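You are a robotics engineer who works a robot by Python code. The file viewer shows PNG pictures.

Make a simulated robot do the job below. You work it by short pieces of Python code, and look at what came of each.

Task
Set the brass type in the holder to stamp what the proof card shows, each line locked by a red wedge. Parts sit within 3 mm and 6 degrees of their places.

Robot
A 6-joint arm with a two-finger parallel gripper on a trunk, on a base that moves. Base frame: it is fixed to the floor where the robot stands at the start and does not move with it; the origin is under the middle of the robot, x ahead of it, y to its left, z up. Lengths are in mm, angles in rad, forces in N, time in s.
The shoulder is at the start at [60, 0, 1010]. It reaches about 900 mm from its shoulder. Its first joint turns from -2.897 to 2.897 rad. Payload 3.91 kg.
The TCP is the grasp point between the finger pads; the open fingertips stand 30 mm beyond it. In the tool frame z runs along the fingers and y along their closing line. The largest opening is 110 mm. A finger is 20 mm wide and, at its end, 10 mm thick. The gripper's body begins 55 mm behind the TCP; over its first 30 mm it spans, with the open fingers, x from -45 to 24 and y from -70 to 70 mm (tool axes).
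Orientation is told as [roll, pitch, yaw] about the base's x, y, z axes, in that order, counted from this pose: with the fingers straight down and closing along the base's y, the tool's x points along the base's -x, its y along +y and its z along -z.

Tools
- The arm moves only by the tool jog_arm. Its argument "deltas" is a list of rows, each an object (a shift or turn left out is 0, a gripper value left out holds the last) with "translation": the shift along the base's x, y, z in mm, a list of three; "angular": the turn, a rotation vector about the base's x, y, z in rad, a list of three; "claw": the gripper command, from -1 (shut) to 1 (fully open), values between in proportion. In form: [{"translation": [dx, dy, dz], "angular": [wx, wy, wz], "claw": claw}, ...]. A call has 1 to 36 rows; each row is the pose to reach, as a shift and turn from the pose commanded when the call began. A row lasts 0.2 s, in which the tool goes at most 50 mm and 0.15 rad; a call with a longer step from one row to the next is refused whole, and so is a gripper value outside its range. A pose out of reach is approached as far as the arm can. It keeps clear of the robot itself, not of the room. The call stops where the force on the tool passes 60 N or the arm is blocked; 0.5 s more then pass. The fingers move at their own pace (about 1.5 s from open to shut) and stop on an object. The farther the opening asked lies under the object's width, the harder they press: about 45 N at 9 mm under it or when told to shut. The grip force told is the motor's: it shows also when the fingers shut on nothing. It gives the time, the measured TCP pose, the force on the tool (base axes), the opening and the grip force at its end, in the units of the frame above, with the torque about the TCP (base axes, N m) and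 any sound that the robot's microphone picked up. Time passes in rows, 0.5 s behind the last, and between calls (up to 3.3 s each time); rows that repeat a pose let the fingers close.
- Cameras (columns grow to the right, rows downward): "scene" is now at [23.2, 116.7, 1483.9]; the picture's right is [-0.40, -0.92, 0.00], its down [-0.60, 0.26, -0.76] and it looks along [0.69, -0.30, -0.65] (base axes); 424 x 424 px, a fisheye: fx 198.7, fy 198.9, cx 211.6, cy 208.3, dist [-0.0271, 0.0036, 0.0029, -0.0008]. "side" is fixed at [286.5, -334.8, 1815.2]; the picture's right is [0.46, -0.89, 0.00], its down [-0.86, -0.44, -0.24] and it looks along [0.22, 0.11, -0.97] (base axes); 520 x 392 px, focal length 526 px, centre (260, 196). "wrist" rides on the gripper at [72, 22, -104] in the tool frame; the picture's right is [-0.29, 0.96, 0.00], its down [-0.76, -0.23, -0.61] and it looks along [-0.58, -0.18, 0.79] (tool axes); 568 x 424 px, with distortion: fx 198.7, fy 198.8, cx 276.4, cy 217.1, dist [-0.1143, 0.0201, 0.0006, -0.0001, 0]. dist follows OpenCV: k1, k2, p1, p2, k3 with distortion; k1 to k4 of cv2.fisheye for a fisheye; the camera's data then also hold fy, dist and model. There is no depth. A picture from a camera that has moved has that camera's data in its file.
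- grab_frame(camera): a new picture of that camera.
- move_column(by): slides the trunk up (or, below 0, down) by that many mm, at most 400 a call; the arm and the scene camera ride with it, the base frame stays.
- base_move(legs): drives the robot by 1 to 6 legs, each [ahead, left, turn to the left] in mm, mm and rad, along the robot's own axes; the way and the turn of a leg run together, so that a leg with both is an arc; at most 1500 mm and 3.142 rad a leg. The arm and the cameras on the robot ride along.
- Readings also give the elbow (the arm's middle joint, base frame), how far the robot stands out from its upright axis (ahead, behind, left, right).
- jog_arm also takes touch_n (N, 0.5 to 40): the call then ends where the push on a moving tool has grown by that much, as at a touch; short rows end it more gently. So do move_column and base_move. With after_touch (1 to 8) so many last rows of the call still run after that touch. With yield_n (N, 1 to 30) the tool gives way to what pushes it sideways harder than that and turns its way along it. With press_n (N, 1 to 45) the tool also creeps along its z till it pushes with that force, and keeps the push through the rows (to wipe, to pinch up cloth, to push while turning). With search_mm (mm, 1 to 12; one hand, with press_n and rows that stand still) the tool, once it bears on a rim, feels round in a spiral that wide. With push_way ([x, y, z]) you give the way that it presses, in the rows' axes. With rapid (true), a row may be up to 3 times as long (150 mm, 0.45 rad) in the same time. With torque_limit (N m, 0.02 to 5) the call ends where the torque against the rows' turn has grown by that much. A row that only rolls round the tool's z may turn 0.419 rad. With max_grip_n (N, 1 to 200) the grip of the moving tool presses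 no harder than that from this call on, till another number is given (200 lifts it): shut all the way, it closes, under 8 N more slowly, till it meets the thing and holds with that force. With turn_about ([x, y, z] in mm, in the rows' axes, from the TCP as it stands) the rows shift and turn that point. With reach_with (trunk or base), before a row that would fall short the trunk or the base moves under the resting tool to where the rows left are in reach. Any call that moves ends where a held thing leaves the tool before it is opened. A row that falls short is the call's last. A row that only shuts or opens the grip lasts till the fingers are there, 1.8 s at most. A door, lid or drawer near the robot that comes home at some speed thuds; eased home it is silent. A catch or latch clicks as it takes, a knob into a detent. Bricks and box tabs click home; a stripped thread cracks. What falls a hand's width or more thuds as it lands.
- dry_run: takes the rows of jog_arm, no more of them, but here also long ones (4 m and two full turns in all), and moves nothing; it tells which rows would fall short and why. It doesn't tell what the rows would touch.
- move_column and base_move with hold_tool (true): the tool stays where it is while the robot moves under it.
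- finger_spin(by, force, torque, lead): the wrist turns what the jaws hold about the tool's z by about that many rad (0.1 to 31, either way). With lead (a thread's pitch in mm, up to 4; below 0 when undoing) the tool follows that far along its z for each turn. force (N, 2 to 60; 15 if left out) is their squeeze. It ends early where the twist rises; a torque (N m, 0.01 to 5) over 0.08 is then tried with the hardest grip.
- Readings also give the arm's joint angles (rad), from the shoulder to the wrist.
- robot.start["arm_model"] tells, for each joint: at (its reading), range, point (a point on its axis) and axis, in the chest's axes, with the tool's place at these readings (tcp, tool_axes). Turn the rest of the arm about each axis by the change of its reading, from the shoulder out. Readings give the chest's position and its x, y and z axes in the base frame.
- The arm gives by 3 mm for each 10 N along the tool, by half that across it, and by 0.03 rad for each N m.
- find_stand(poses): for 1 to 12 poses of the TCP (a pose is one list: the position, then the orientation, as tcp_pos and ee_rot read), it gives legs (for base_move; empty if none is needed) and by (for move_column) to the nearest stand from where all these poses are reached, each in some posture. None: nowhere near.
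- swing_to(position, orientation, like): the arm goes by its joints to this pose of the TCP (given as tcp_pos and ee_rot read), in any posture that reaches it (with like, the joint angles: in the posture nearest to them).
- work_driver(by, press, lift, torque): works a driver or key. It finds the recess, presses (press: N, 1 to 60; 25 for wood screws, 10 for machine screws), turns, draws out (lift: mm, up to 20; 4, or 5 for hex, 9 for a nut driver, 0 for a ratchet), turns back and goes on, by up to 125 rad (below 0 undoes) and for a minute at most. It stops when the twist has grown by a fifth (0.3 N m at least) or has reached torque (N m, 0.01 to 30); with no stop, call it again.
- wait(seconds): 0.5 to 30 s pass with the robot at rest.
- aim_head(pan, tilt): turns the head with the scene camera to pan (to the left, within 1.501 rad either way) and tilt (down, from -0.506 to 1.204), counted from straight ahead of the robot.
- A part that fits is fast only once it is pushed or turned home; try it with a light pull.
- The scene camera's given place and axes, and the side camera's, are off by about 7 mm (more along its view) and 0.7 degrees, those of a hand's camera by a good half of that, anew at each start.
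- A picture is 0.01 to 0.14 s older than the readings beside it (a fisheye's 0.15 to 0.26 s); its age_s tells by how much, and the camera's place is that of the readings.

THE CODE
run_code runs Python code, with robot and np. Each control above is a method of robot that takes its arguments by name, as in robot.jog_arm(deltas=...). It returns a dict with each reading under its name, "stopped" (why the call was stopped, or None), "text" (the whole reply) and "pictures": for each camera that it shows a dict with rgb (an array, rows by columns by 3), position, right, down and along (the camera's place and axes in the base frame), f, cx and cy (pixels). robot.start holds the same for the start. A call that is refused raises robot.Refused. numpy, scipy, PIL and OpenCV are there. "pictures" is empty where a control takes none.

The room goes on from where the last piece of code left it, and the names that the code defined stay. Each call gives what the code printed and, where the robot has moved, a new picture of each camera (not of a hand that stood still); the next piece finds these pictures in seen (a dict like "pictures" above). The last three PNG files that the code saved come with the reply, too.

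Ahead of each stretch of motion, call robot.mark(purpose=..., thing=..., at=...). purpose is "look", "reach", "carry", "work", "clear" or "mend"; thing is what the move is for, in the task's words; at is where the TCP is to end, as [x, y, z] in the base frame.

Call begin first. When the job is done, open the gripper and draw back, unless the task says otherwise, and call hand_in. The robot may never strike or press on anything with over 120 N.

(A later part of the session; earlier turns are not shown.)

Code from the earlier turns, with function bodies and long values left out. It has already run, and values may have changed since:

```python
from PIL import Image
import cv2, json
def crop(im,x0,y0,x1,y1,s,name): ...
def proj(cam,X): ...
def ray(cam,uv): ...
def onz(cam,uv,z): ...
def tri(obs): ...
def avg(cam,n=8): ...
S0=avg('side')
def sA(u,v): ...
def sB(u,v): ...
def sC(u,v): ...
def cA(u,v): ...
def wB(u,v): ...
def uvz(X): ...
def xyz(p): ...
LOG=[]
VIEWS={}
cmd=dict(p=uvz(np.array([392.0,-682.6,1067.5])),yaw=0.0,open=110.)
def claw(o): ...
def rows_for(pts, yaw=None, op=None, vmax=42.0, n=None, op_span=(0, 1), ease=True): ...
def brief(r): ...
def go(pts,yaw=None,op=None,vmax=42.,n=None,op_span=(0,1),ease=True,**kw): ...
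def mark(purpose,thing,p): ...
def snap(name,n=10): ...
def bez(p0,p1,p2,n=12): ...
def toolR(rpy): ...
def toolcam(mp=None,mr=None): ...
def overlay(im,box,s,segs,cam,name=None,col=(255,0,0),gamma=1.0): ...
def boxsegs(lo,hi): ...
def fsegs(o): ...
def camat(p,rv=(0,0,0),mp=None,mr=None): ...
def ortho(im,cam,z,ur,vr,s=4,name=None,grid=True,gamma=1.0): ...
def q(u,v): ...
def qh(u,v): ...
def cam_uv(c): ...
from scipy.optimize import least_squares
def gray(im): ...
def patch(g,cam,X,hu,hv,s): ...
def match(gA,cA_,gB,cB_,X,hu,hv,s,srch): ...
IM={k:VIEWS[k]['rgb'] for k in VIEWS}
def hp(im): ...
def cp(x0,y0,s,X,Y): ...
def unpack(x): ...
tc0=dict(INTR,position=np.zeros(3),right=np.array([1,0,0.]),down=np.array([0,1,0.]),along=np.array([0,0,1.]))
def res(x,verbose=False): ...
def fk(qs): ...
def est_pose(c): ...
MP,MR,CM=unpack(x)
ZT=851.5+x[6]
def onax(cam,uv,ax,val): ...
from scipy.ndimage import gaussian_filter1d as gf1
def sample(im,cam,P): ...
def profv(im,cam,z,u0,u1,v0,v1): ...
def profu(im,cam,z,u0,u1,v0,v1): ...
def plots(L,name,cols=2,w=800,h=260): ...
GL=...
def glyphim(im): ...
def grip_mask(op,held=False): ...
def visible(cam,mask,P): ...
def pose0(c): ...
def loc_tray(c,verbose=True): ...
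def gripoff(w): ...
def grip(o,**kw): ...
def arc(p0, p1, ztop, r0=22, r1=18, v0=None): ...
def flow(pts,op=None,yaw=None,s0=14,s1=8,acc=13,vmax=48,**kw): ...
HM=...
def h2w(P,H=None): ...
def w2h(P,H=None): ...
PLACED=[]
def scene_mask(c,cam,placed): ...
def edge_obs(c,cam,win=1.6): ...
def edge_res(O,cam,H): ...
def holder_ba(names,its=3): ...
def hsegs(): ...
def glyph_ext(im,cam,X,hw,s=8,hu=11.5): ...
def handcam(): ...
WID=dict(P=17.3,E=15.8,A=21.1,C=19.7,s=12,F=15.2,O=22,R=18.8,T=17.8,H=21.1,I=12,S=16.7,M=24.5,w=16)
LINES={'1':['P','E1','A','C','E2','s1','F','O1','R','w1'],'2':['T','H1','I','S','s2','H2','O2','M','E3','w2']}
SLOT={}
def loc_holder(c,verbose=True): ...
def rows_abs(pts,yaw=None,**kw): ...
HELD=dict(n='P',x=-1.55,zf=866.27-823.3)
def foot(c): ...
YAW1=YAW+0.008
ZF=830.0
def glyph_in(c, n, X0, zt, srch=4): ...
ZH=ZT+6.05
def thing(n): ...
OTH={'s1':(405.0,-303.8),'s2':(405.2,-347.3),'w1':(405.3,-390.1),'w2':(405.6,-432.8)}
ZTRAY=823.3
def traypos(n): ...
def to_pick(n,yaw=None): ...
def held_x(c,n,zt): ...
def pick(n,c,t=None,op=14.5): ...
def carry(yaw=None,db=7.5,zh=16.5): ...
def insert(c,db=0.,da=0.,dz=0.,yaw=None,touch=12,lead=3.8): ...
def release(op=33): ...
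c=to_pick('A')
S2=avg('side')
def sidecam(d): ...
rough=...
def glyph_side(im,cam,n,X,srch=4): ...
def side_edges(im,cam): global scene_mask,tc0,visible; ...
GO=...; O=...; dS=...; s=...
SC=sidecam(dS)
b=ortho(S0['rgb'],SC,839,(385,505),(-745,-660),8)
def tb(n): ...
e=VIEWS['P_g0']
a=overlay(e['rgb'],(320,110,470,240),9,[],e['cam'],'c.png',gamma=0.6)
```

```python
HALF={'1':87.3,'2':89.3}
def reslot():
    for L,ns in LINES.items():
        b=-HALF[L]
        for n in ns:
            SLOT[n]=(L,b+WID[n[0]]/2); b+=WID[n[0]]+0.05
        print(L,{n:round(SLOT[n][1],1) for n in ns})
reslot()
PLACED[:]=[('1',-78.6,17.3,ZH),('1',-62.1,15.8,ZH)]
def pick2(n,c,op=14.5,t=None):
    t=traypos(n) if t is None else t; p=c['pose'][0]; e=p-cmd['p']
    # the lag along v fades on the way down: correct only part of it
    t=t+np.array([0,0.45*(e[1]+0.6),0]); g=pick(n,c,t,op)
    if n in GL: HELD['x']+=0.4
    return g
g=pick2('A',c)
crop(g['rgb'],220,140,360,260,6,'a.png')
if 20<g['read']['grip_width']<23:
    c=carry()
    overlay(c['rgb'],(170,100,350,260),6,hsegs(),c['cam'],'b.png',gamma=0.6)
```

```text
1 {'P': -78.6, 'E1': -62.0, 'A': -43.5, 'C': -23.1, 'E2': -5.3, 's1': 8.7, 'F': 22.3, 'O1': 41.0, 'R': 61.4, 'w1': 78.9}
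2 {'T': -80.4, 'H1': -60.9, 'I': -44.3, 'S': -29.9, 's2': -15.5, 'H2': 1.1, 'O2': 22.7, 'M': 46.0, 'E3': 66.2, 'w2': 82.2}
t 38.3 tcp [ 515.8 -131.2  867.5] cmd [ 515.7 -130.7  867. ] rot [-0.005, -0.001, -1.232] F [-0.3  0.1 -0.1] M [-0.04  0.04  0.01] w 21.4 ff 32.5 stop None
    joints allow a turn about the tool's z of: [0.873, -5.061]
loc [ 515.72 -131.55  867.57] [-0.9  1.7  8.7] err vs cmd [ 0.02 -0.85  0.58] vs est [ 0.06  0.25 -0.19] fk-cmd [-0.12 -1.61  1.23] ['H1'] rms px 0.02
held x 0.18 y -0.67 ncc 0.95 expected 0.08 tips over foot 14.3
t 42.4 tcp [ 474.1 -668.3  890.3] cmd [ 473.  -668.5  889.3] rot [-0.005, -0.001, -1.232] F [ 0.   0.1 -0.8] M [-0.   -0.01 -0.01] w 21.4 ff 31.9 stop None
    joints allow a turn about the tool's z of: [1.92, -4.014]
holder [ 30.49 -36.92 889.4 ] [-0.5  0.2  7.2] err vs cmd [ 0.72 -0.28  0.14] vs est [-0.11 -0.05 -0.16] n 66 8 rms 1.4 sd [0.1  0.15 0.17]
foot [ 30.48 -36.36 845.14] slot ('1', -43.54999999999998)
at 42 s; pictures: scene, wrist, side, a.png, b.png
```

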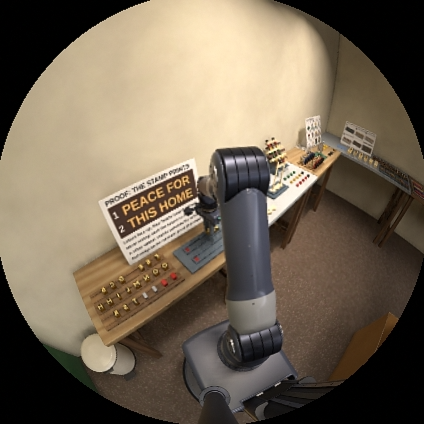

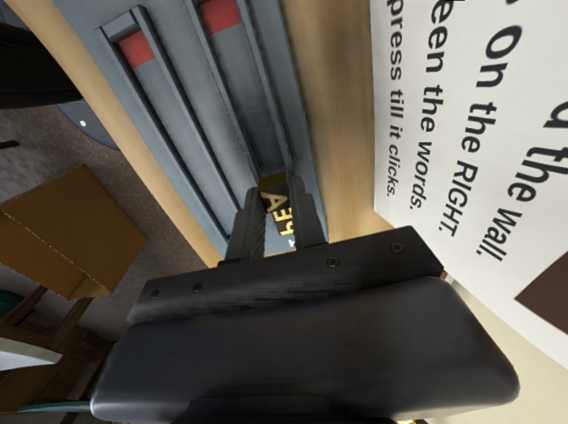

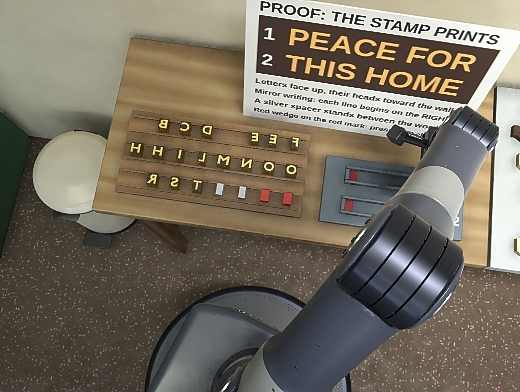

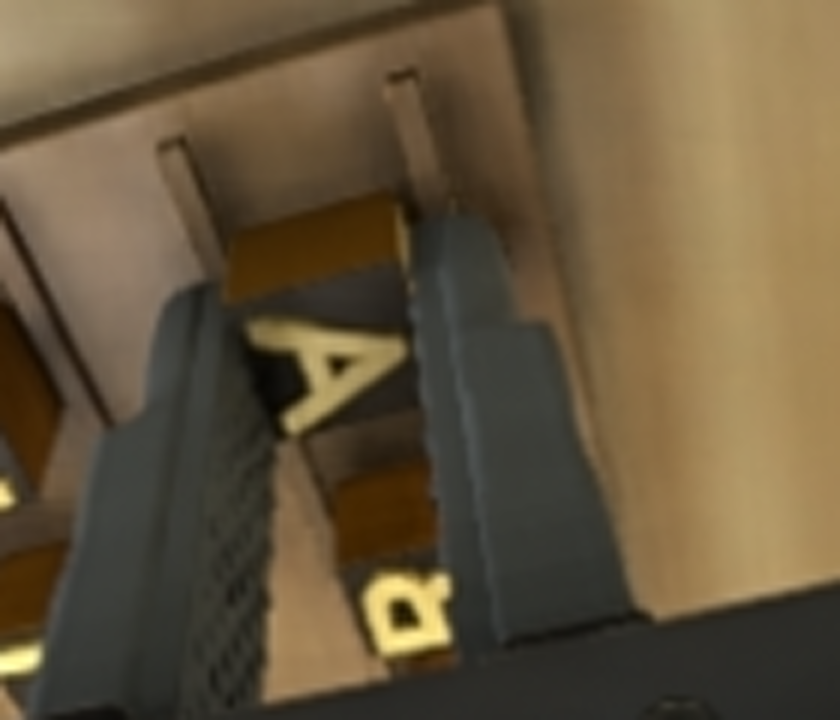

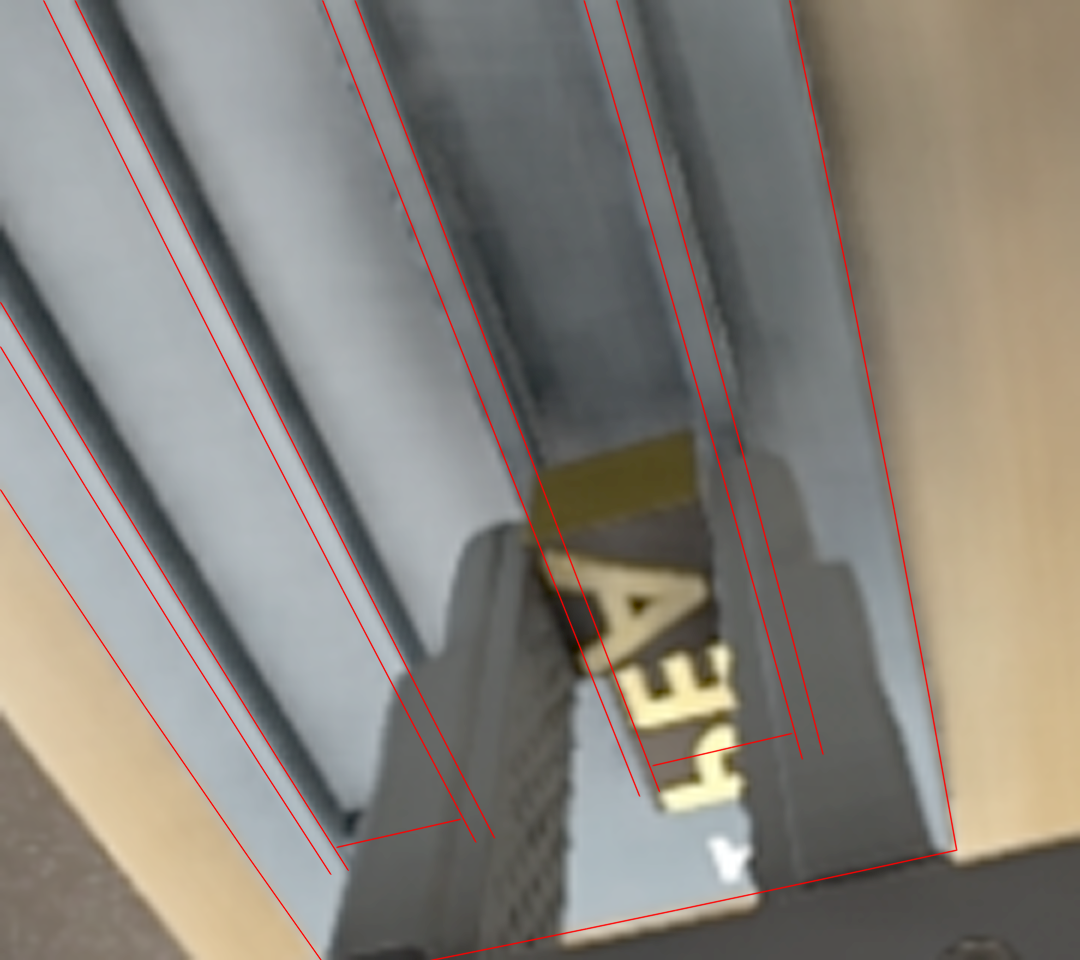

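```python
O=edge_obs(c,c['cam'],1.3); e=edge_res(O,c['cam'],HM)
print([(o[0][0],round(float(o[0][1](HM)),1),round(float(o[0][3])),round(float(x*0.25*o[2]),2)) for o,x in zip(O,e) if o[0][0]==1 or abs(x)>2.5])
ortho(c['rgb'],c['cam'],839.2,(390,495),(-570,-525),10,'b.png',gamma=0.6)
c=insert(c,db=-0.9,dz=-0.8)
ortho(c['rgb'],c['cam'],ZH,(450,495),(-730,-650),12,'a.png',gamma=0.6)
```

```text
[(0, 42.3, -16, -0.94), (0, 42.3, 0, -0.74), (0, 42.3, 16, -0.71), (1, 71.9, 25, 0.24), (1, 71.9, 35, 0.23), (1, 91.0, -35, -0.04), (1, 97.0, -35, -0.62), (1, 73.9, -35, 0.1), (1, 91.0, -25, 0.01), (1, 97.0, -25, -0.52), (1, 73.9, -25, 0.15)]
foot [ 30.48 -36.36 845.14] target 29.77 -44.45
t 43.8 tcp [ 473.7 -675.3  875.3] cmd [ 472.3 -676.6  873.3] rot [0.003, 0.002, -1.231] F [3.5 4.  1.8] M [ 0.12 -0.16  0.  ] w 21.4 ff 32.3 stop None
    joints allow a turn about the tool's z of: [1.92, -4.014]
holder [ 29.58 -43.6  876.15] [ 1.8 -6.7  8.9] err vs cmd [0.51 1.13 2.82] vs est [-0.01  0.42 -0.  ] n 62 4 rms 1.0 sd [0.09 0.14 0.16]
foot [ 29.88 -42.94 831.89] off slot 0.61
at 44 s; pictures: scene, wrist, side, b.png, a.png
```

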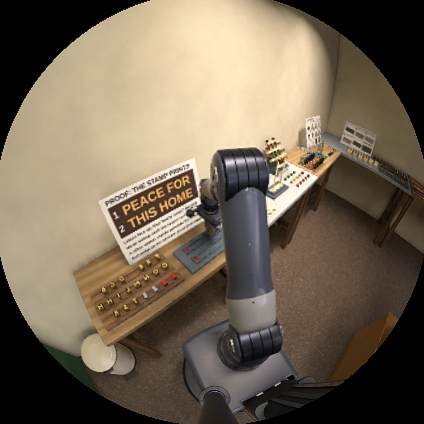

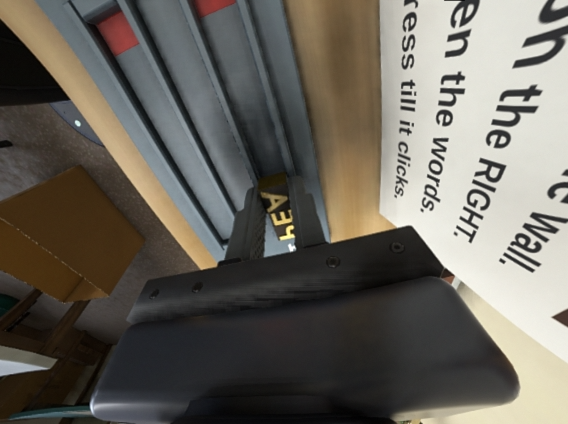

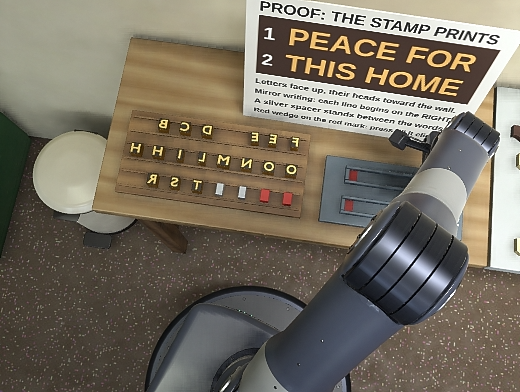

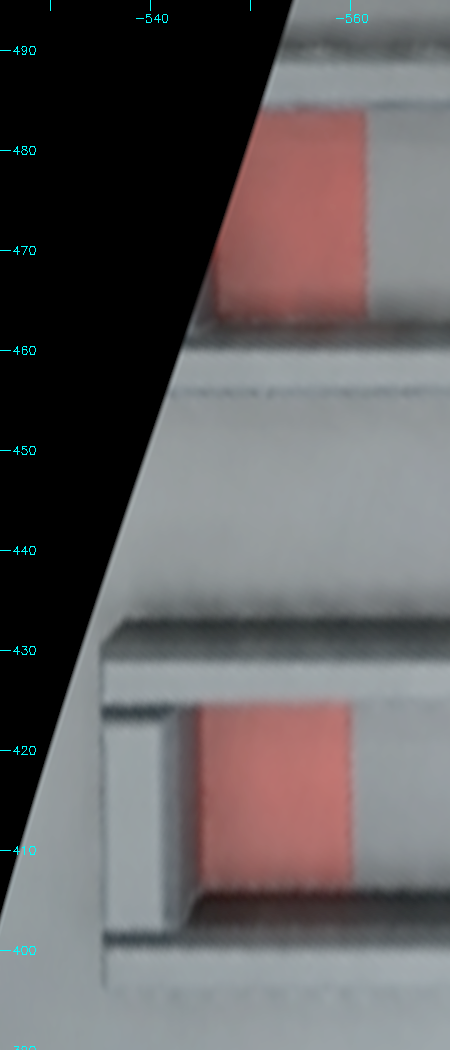

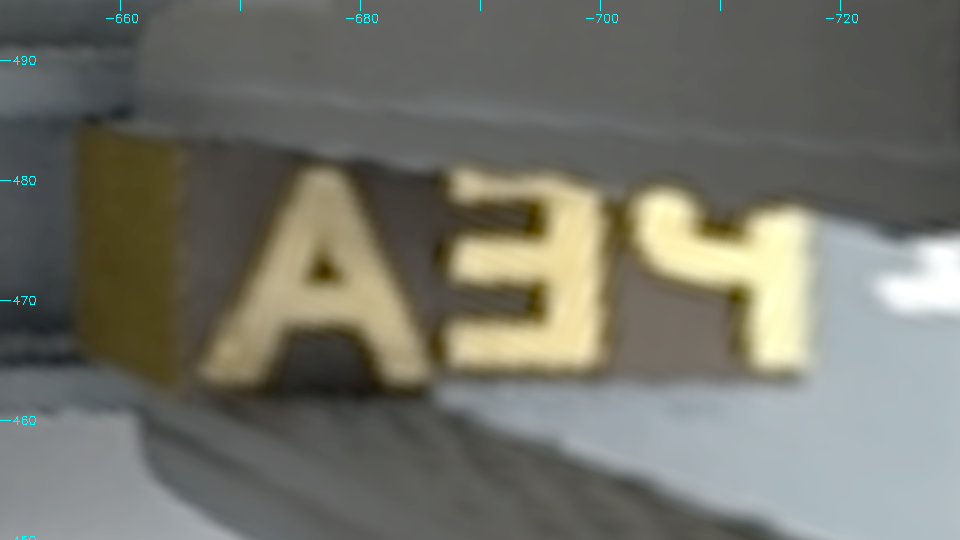

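```python
def release(op=33,d=None):
    n=HELD['n']
    if d is not None:
        d=np.array(d,float); tr=[float(a) for a in xyz(d)]
        mark('clear',thing(n),cmd['p']+d)
        r=robot.jog_arm(deltas=[{'translation':tr},{'translation':tr},{'translation':tr,'claw':claw(op)}]); cmd['p']=cmd['p']+d; cmd['open']=op
        LOG.append((dict(cmd),{k:v for k,v in r.items() if k!='pictures'})); brief(r)
    else:
        mark('clear',thing(n),cmd['p']); grip(op)
    c=snap(n+'_r'); L,b=SLOT[n]; PLACED.append((L,b,WID[n[0]],ZH)); loc_holder(c)
    for m in LINES[L][:LINES[L].index(n)+1][-4:]:
        if m in GL:
            X,mx=glyph_in(c,'E3' if m=='E2' else m,h2w([HM['c'+L],SLOT[m][1],0]),ZH); print(' ',m,w2h(X).round(2)[:2],'slot',round(SLOT[m][1],1),round(mx,2))
    uc=h2w([HM['c'+L],b,0]); ortho(c['rgb'],c['cam'],ZH,(uc[0]-22,uc[0]+22),(uc[1]-65,uc[1]+30),12,'a.png',gamma=0.6)
    return c
c=release(d=(0.5,0.2,-2.2))
```

```text
t 44.6 tcp [ 472.2 -676.6  872.6] cmd [ 472.8 -676.4  871.1] rot [0.001, 0.004, -1.231] F [1.5 1.5 2.4] M [ 0.08 -0.06  0.01] w 33.3 ff 0.8 stop None
    mean force: [0.33, 3.24, 2.45]
    joints allow a turn about the tool's z of: [1.92, -4.014]
holder [ 29.89 -45.07 872.66] [ 2.7 -4.5 10.9] err vs cmd [ 0.32 -0.53  1.53] vs est [ 0.96  0.06 -0.44] n 54 2 rms 1.07 sd [0.09 0.15 0.17]
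  P [ 29.78 -78.05] slot -78.6 0.95
  E1 [ 30.18 -61.65] slot -62.0 0.91
  A [ 29.58 -42.15] slot -43.5 0.95
at 45 s; pictures: scene, wrist, side, a.png
```

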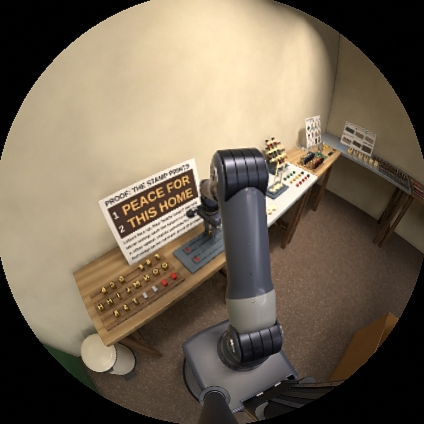

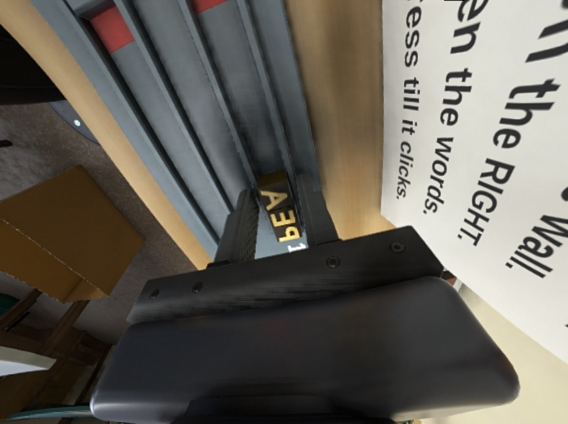

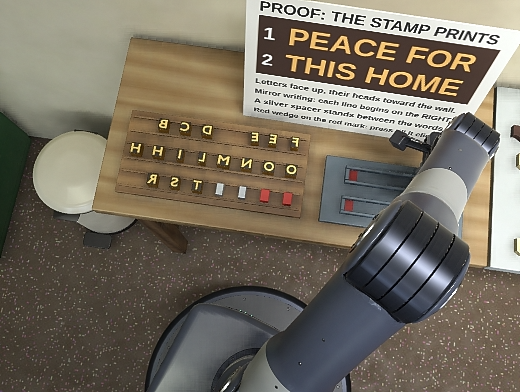

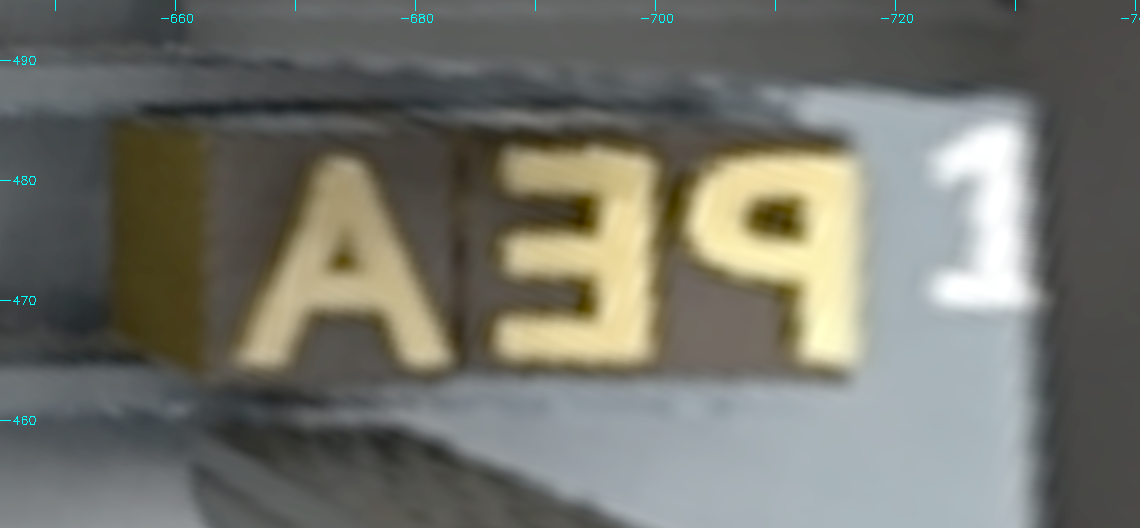

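```python
def insert(c,db=-0.8,da=0.45,yaw=None,touch=14,lead=3.8):
    L,b=SLOT[HELD['n']]; b+=db; f=foot(c); a=HM['c'+L]+da
    ez=(c['pose'][0]-cmd['p'])[2]; lag=0.7*(1.8-ez); zp=ZF-lag
    W=[(a,b+lead+1.2,zp+11.5),(a,b+lead,zp+6.5),(a,b+lead*0.4,zp+3),(a,b,zp+1.7),(a,b+0.2,zp-0.9)]
    pts=[cmd['p']+h2w(w)-h2w(f) for w in W]
    r=rows_abs(pts,yaw=yaw,touch_n=touch)
    c=snap(HELD['n']+'_i'); loc_holder(c); f=foot(c); print('foot',f.round(2),'off slot',round(f[1]-SLOT[HELD['n']][1],2)); return c
def set_in(c):
    f=foot(c); L,b=SLOT[HELD['n']]
    assert abs(f[0]-HM['c'+L])<3 and 4<f[1]-b<11 and 841<f[2]<850
    c=insert(c); f=foot(c)
    assert c['read']['stopped'] is None and f[2]<833 and abs(f[1]-b)<2.0
    return release(d=(0,0,-(f[2]-829.8)) if f[2]>831.2 else None)
def cycle(n):
    c=to_pick(n); assert np.abs(c['pose'][0]-traypos(n)-[0,0,21]).max()<5
    g=pick2(n,c); crop(g['rgb'],220,140,360,260,5,'b.png')
    assert 20.3<g['read']['grip_width']<22.5 and HELD['x']-WID[n[0]]/2<-9.3 and HELD['zf']>41.5
    c=carry(); return set_in(c)
c=cycle('C')
```

```text
t 48.2 tcp [ 517.1 -216.5  886.5] cmd [ 516.7 -215.4  887. ] rot [-0.003, 0.002, -1.233] F [-0.8  0.1 -0.5] M [-0.01 -0.02  0.01] w 33.6 ff 0.0 stop None
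    joints allow a turn about the tool's z of: [0.873, -4.887]
loc [ 516.44 -215.78  887.02] [ 3.3 -1.4 10.3] err vs cmd [-0.27 -0.33  0.02] vs est [-0.2   0.7  -0.06] fk-cmd [ 0.59 -1.29  0.97] ['B', 'C', 'D', 'H1', 'H2', 'R', 'S', 'T'] rms px 0.1
target [ 516.2 -215.4  866.5]
t 50.1 tcp [ 516.8 -215.1  866.7] cmd [ 516.5 -215.   866.5] rot [-0.005, 0.001, -1.233] F [ 0.5  0.5 -0.7] M [-0.02 -0.02  0.  ] w 21.5 ff 30.9 stop None
    joints allow a turn about the tool's z of: [0.873, -4.887]
loc [ 515.69 -215.64  866.51] [ 1.8  0.8 10. ] err vs cmd [-0.79 -0.64  0.04] vs est [-0.51 -0.3  -0.  ] fk-cmd [-0.53 -1.24  0.78] ['B', 'H1', 'H2', 'I', 'R', 'S'] rms px 0.05
held x -1.35 y -0.50 ncc 0.88 expected -1.66 tips over foot 13.2
t 53.9 tcp [ 473.5 -646.   888.9] cmd [ 472.8 -646.5  888.2] rot [-0.005, 0.001, -1.233] F [-1.  -0.4 -1.1] M [-0.03  0.02  0.  ] w 21.5 ff 30.7 stop None
    joints allow a turn about the tool's z of: [1.92, -4.014]
holder [ 30.14 -14.59 889.18] [0.8 1.8 9.6] err vs cmd [0.36 0.06 0.97] vs est [0.62 0.07 0.41] n 65 12 rms 0.99 sd [0.11 0.13 0.19]
foot [ 30.06 -15.5  845.97] slot ('1', -23.099999999999987)
t 55.2 tcp [ 473.9 -654.   873.1] cmd [ 473.  -654.7  870.8] rot [0.003, -0.002, -1.231] F [3.  2.6 3. ] M [ 0.04 -0.08  0.  ] w 21.5 ff 31.1 stop None
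    joints allow a turn about the tool's z of: [1.92, -4.014]
holder [ 29.89 -22.06 873.04] [ 1.2 -3.7  9.2] err vs cmd [-0.04  0.79  2.27] vs est [ 0.16 -0.02 -0.34] n 63 9 rms 1.23 sd [0.09 0.11 0.16]
foot [ 30.06 -22.96 829.82] off slot 0.14
t 56.8 tcp [ 473.  -653.1  873.1] cmd [ 473.  -654.7  870.8] rot [0.001, 0.0, -1.231] F [-0.3 -0.6  0.6] M [-0.01 -0.01 -0.03] w 33.5 ff 0.1 stop None
    mean force: [0.48, 0.84, -0.21]
    joints allow a turn about the tool's z of: [1.92, -4.014]
holder [ 29.47 -22.49 873.03] [ 2.  -2.9  9.5] err vs cmd [-0.46  0.36  2.26] vs est [ 0.17 -0.3  -0.2 ] n 60 9 rms 1.39 sd [0.09 0.12 0.18]
  P [ 29.78 -77.45] slot -78.6 0.35
  E1 [ 29.98 -61.65] slot -62.0 0.96
  A [ 29.58 -43.35] slot -43.5 0.96
  C [ 29.58 -22.1 ] slot -23.1 0.92
at 57 s; pictures: scene, wrist, side, b.png, a.png
```

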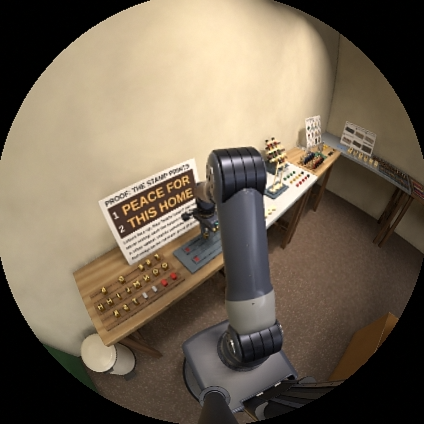

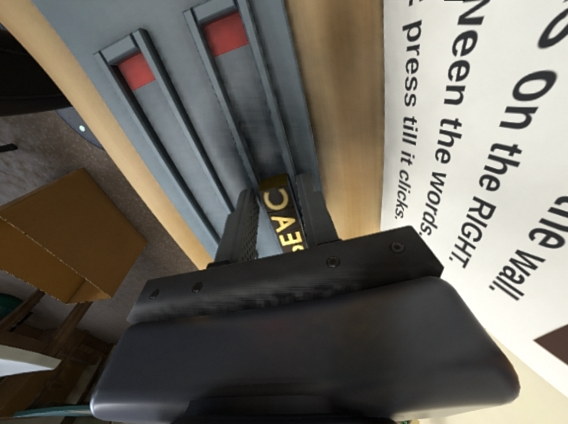

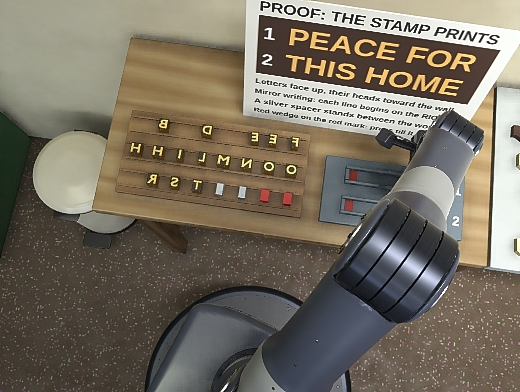

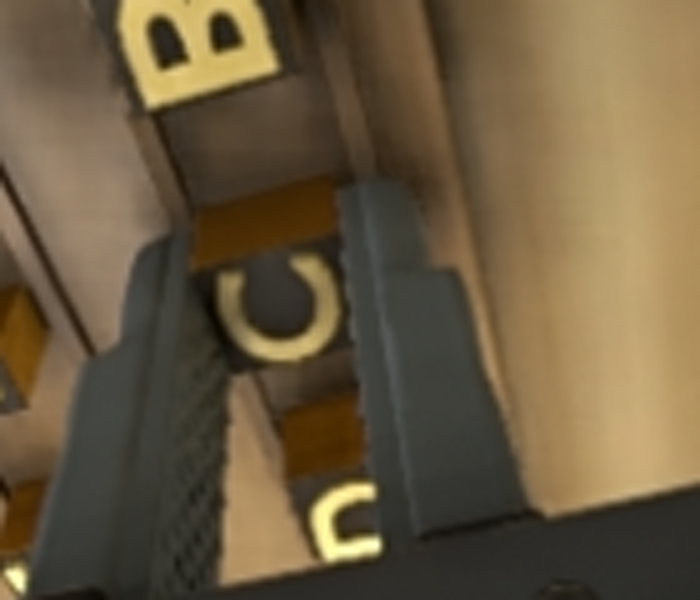

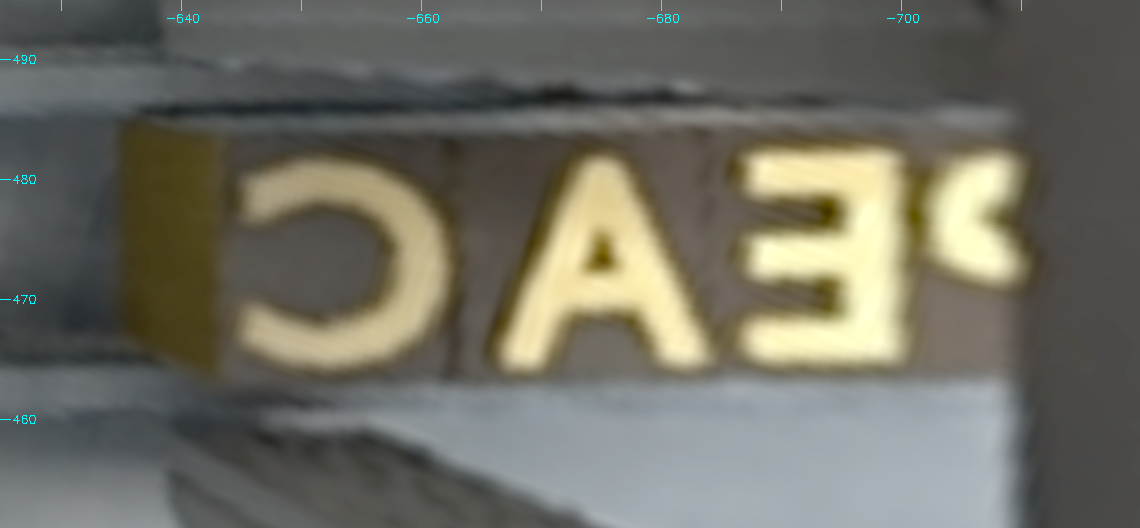

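```python
u,v,w,k=GL['E3']; a,_=patch(glyphim(IM['t1']),CM['t1'],np.array([u,v,ZT]),10.5,7.5,6)
best=[]
for vw in('E1_h','t2'):
    cm=VIEWS[vw]['cam'] if vw!='t2' else CM['t2']; u2,v2=GL['E2'][:2]
    b,_=patch(glyphim(VIEWS[vw]['rgb']),cm,np.array([u2,v2,ZT]),15,13,6); sc=[]
    for ang in np.arange(0,12.1,0.5):
        M=cv2.getRotationMatrix2D(((b.shape[1]-1)/2,(b.shape[0]-1)/2),-ang,1); m=cv2.matchTemplate(cv2.warpAffine(b,M,b.shape[::-1],borderValue=110),a,cv2.TM_CCOEFF_NORMED); sc.append((m.max(),ang))
    print(vw,max(sc)); best.append(max(sc)[1])
aE=np.radians(np.mean(best))
c=to_pick('E2',yaw=YAW1+aE)
crop(c['rgb'],200,120,380,270,6,'b.png')
```

```text
E1_h (np.float32(0.94660544), np.float64(6.0))
t2 (np.float32(0.9429514), np.float64(7.0))
t 59.8 tcp [ 518.8 -349.   889.6] cmd [ 516.8 -350.4  887. ] rot [-0.001, -0.001, -1.122] F [-0.4 -0.4 -0.5] M [ 0.01 -0.01 -0.02] w 33.5 ff 0.0 stop None
    joints allow a turn about the tool's z of: [1.396, -4.538]
loc [ 518.61 -349.29  889.34] [  0.6   1.2 120.1] err vs cmd [1.77 1.16 2.34] vs est [ 2.57 -0.67  0.24] fk-cmd [1.07 0.75 2.41] ['D', 'E2', 'E3', 'L', 'M', 'T'] rms px 0.09
target [ 516.3 -350.4  866.5]
at 60 s; pictures: scene, wrist, side, b.png
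```

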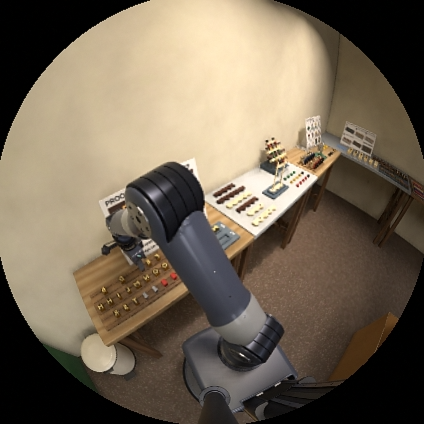

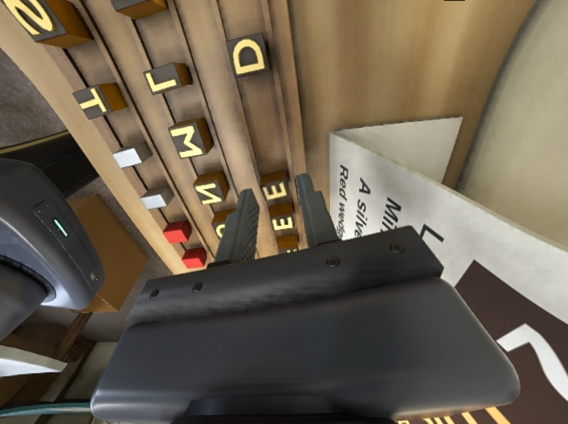

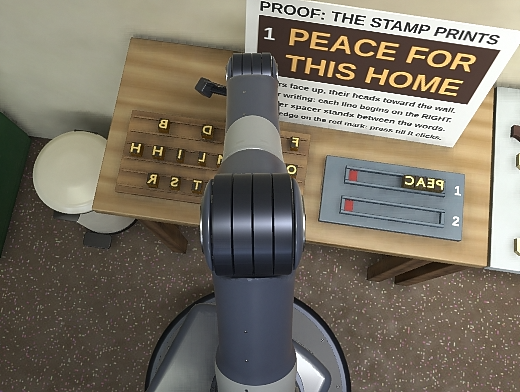

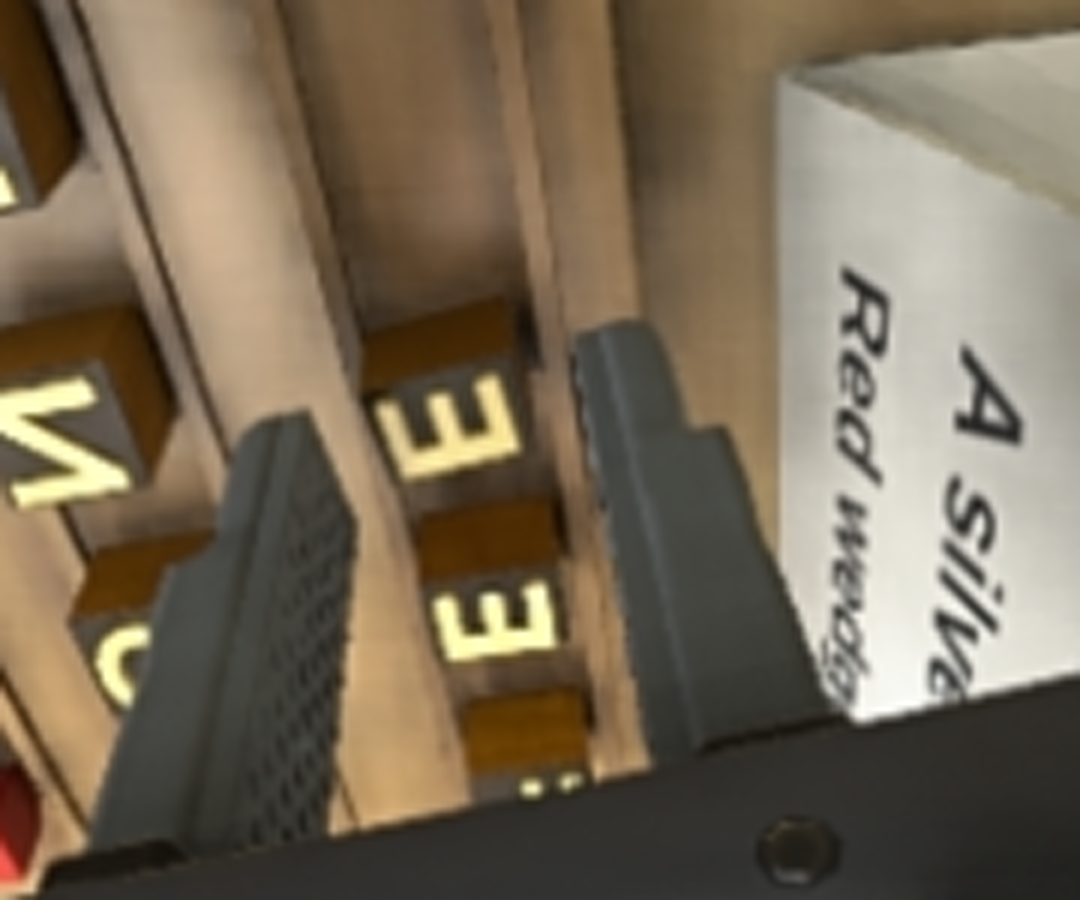

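```python
def pick2(n,c,op=14.5,t=None):
    t=traypos(n) if t is None else t; p=c['pose'][0]; e=p-cmd['p']
    ef=np.array([0.4*e[0]-0.3,0.2*e[1]-0.75,0.3*e[2]-0.15])   # expected landing error
    g=pick(n,c,t+e-ef,op)
    if n in GL: HELD['x']+=0.4
    return g
g=pick2('E2',c,t=traypos('E2')+[-0.4,0,0]); crop(g['rgb'],220,140,360,260,5,'b.png')
assert 20.3<g['read']['grip_width']<22.5 and HELD['x']-7.9<-9.3 and HELD['zf']>41.5
c=carry(yaw=YAW1); c=set_in(c)
```

```text
t 61.3 tcp [ 518.4 -348.1  866.3] cmd [ 515.5 -349.9  865.9] rot [-0.003, -0.003, -1.122] F [0.4 0.2 0.3] M [0.   0.01 0.03] w 21.7 ff 31.5 stop None
    joints allow a turn about the tool's z of: [1.396, -4.538]
loc [ 516.58 -349.29  866.44] [ -0.7  -0.8 119.7] err vs cmd [1.05 0.64 0.49] vs est [ 1.57 -0.7   0.33] fk-cmd [ 1.41 -0.26  1.03] ['D', 'L', 'M', 'T'] rms px 0.06
held x -5.47 y -0.67 ncc 0.84 expected -4.96 tips over foot 13.1
t 64.4 tcp [ 474.1 -626.   890.8] cmd [ 472.7 -624.6  888.1] rot [-0.002, 0.0, -1.235] F [ 0.9 -0.3 -0.5] M [ 0.03 -0.    0.01] w 21.6 ff 31.3 stop None
    joints allow a turn about the tool's z of: [1.745, -4.014]
holder [ 30.55   6.06 889.63] [ 2.4 -1.   7.4] err vs cmd [ 0.78 -1.2   1.49] vs est [-0.03  0.09 -0.3 ] n 61 18 rms 0.98 sd [0.11 0.15 0.19]
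foot [ 30.61   1.1  846.48] slot ('1', -5.299999999999988)
t 65.8 tcp [ 471.9 -630.3  873.4] cmd [ 472.4 -631.6  870.5] rot [0.0, 0.0, -1.235] F [ 0.9 -0.   3.1] M [ 0.03 -0.05  0.01] w 21.6 ff 31.0 stop None
    joints allow a turn about the tool's z of: [1.745, -4.014]
holder [2.9640e+01 3.2000e-01 8.7288e+02] [ 2.9 -2.2  6.2] err vs cmd [0.25 0.05 2.33] vs est [ 1.09 -0.73  0.  ] n 60 15 rms 1.02 sd [0.1  0.14 0.19]
foot [ 29.74  -4.62 829.72] off slot 0.68
t 66.7 tcp [ 472.  -630.4  873.8] cmd [ 472.4 -631.6  870.5] rot [-0.002, 0.0, -1.235] F [0.1 0.4 0.3] M [-0.   -0.01  0.03] w 33.1 ff 0.1 stop None
    mean force: [0.05, -0.14, -0.32]
    joints allow a turn about the tool's z of: [1.745, -4.014]
holder [2.982e+01 3.200e-01 8.734e+02] [ 2.5 -0.5  7.1] err vs cmd [0.43 0.05 2.85] vs est [ 0.74 -0.63 -0.11] n 57 15 rms 1.12 sd [0.1  0.17 0.21]
  E1 [ 33.76 -64.47] slot -62.0 0.4
  A [ 29.38 -42.95] slot -43.5 0.98
  C [ 29.58 -21.9 ] slot -23.1 0.92
  E2 [29.58 -3.5 ] slot -5.3 0.92
at 67 s; pictures: scene, wrist, side, b.png, a.png
```

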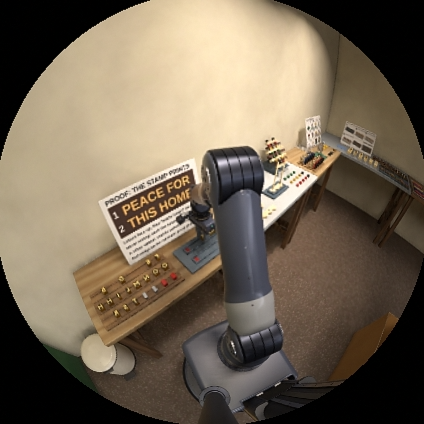

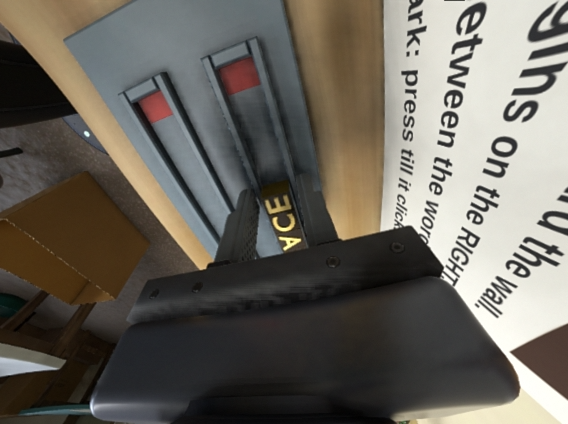

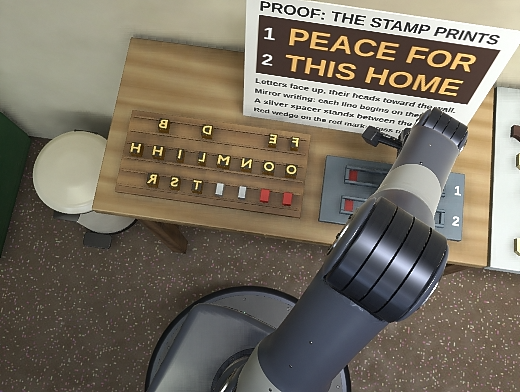

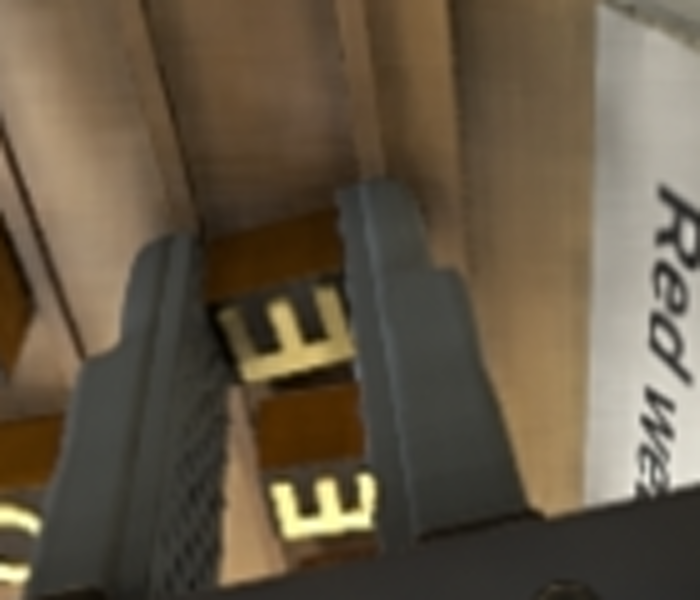

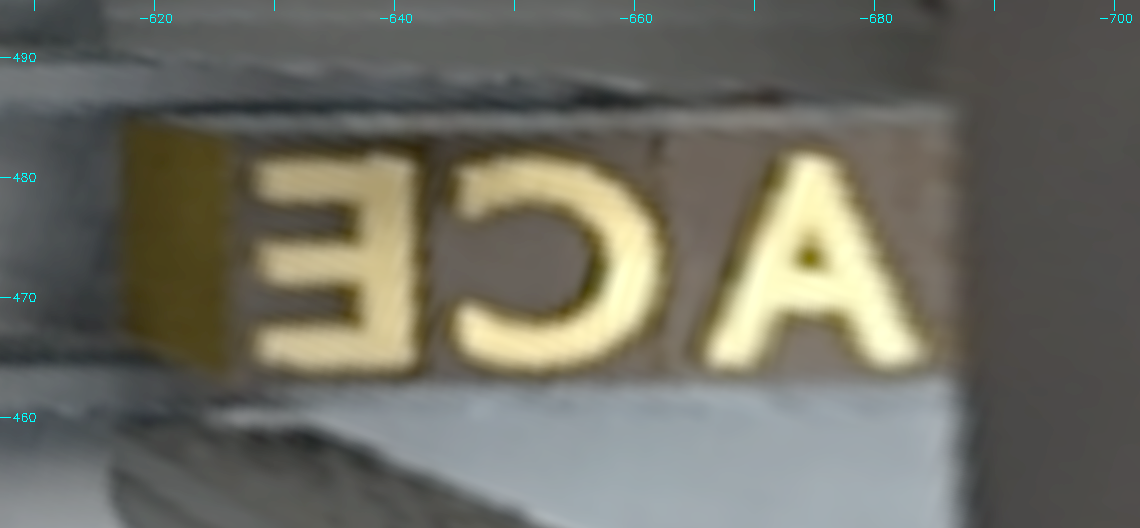

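```python
np.set_printoptions(suppress=True)
def insert(c,db=-0.9,da=0.4,yaw=None,touch=14,lead=4.8):
    L,b=SLOT[HELD['n']]; f=foot(c); a=HM['c'+L]+da; e=c['pose'][0]-cmd['p']
    zp=ZF-0.7*(1.8-e[2]); lagv=(0.35-0.75*e[1]); b+=db-lagv; lead=min(lead+max(lagv,0),f[1]-b-1)
    W=[(a,b+lead+0.8,zp+11.5),(a,b+lead,zp+6),(a,b+lead*0.6,zp+2.6),(a,b+lead*0.1,zp+1.8),(a,b,zp+1.2),(a,b+0.3,zp-0.9)]
    pts=[cmd['p']+h2w(w)-h2w(f) for w in W]
    r=rows_abs(pts,yaw=yaw,touch_n=touch)
    c=snap(HELD['n']+'_i'); loc_holder(c); f=foot(c); print('foot',f.round(2),'off slot',round(f[1]-SLOT[HELD['n']][1],2)); return c
def top_rect(im,cam,X,w,kind,hu=6):
    # edges of a plain top face near X
    f=(lambda p:p.mean(1)) if kind=='s' else (lambda p:p[:,0]*1.0)
    vs,p=profv(im,cam,X[2],X[0]-hu-1,X[0]+hu-2,X[1]-w/2-4,X[1]+w/2+4); g=np.gradient(gf1(f(p),3))
    lo=vs<X[1]; vR=vs[lo][np.argmax(g[lo])]; vL=vs[~lo][np.argmin(g[~lo])]
    us,p=profu(im,cam,X[2],X[0]-15,X[0]+15,X[1]-w/2+3,X[1]+w/2-3); g=np.gradient(gf1(f(p),3))
    lo=us<X[0]; uB=us[lo][np.argmax(g[lo])]; uT=us[~lo][np.argmin(g[~lo])]
    return np.array([vL,vR,uT,uB])
c=to_pick('s1')
for vw in ('s1_h','E2_h','E1_h'):
    print(vw,top_rect(VIEWS[vw]['rgb'],VIEWS[vw]['cam'],np.r_[OTH['s1'],845.0],12,'s').round(2))
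ortho(c['rgb'],c['cam'],845,(385,475),(-370,-240),10,'b.png',gamma=0.8)
```

```text
t 70.1 tcp [ 404.4 -297.5  886.4] cmd [ 405.5 -298.1  887. ] rot [-0.002, -0.002, -1.235] F [ 0.2 -0.2  0.1] M [-0.   -0.01  0.02] w 33.1 ff 0.0 stop None
    joints allow a turn about the tool's z of: [1.047, -4.887]
loc [ 404.39 -297.52  886.21] [0.4 0.2 9.3] err vs cmd [-1.11  0.58 -0.79] vs est [ 0.07 -0.15 -0.05] fk-cmd [-0.84  0.18 -0.07] ['D', 'I', 'L', 'M', 'S', 'T'] rms px 0.05
target [ 405.  -298.1  866.5]
s1_h [-297.9 -310.1  415.4  394.4]
E2_h [-297.9 -310.1  415.4  394. ]
E1_h [-297.5 -310.2  415.6  394.5]
at 70 s; pictures: scene, wrist, side, b.png
```

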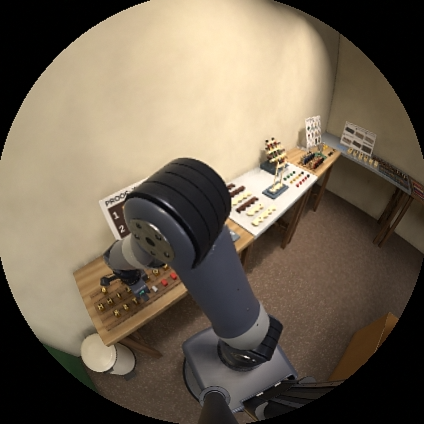

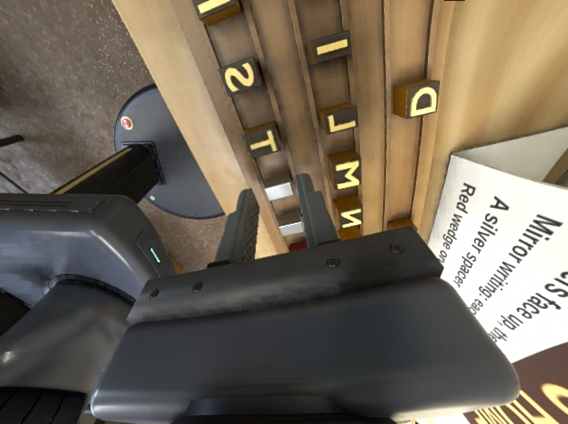

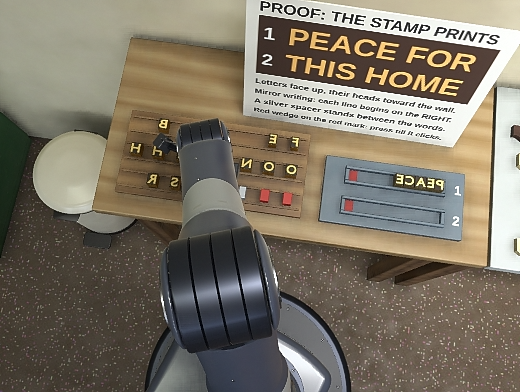

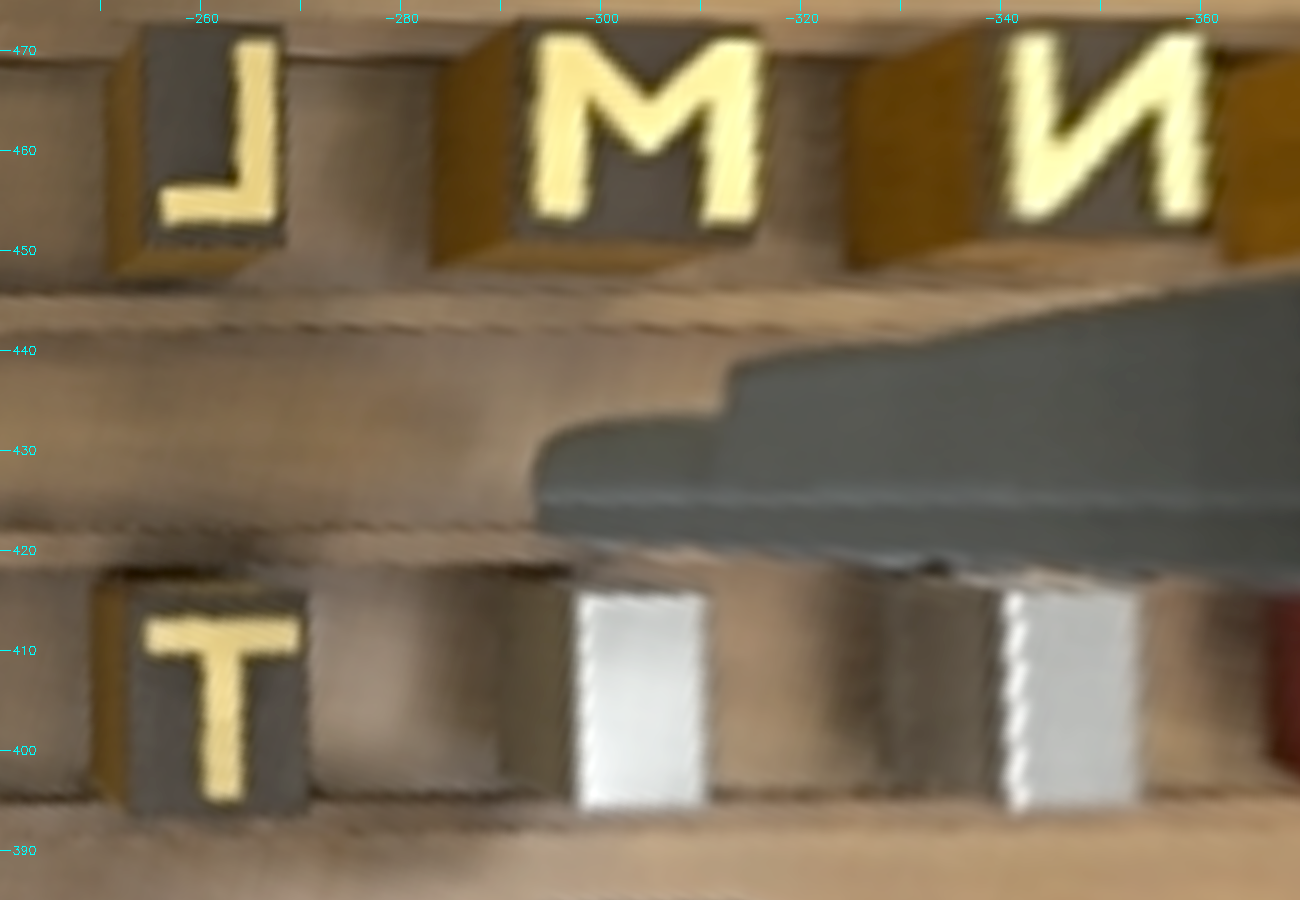

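```python
OTH['s1']=(404.9,-304.0)
g=pick2('s1',c,t=traypos('s1')+[0,-0.3,-0.6])
hc=camat((0,0,0)); e=top_rect(g['rgb'],hc,(0,HELD['x'],845-g['pose'][0][2]),12,'s'); print(e.round(2))
crop(g['rgb'],220,140,360,260,6,'b.png')
assert 20.3<g['read']['grip_width']<22.5 and HELD['x']-6<-9.3 and HELD['zf']>41.2 and abs((e[0]+e[1])/2-HELD['x'])<1
HELD['x']=(e[0]+e[1])/2
c=carry()
print(top_rect(c['rgb'],hc,(0,HELD['x'],845-g['pose'][0][2]),12,'s').round(2))
crop(c['rgb'],220,140,360,260,6,'c.png')
```

```text
t 71.7 tcp [ 404.2 -296.7  866.9] cmd [ 405.6 -298.   866.3] rot [-0.004, -0.002, -1.235] F [0.3 0.5 0.1] M [-0.02 -0.    0.01] w 20.6 ff 29.5 stop None
    joints allow a turn about the tool's z of: [1.047, -4.887]
loc [ 403.93 -298.42  865.67] [-0.1  1.3  9.4] err vs cmd [-1.71 -0.45 -0.61] vs est [-0.11 -0.7  -0.44] fk-cmd [-1.43 -0.13  0.17] ['D', 'I', 'L', 'M', 'S', 'T'] rms px 0.06
held (expected) {'n': 's1', 'x': np.float64(-5.584304959016265), 'zf': np.float64(42.37459877638889)}
[  0.62 -11.68   8.7  -11.  ]
t 74.9 tcp [ 473.3 -608.5  887.7] cmd [ 472.7 -610.1  887.4] rot [-0.004, -0.002, -1.235] F [ 0.4 -0.1  0.4] M [ 0.01  0.01 -0.01] w 20.6 ff 30.7 stop None
    joints allow a turn about the tool's z of: [1.745, -4.014]
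holder [ 30.69  21.9  887.71] [0.  1.7 7.5] err vs cmd [0.91 0.22 0.34] vs est [ 0.72 -0.27  0.3 ] n 63 23 rms 0.68 sd [0.1  0.11 0.16]
foot [ 30.63  16.36 845.34] slot ('1', 8.650000000000013)
[  0.67 -11.43   8.6  -10.9 ]
at 75 s; pictures: scene, wrist, side, b.png, c.png
```

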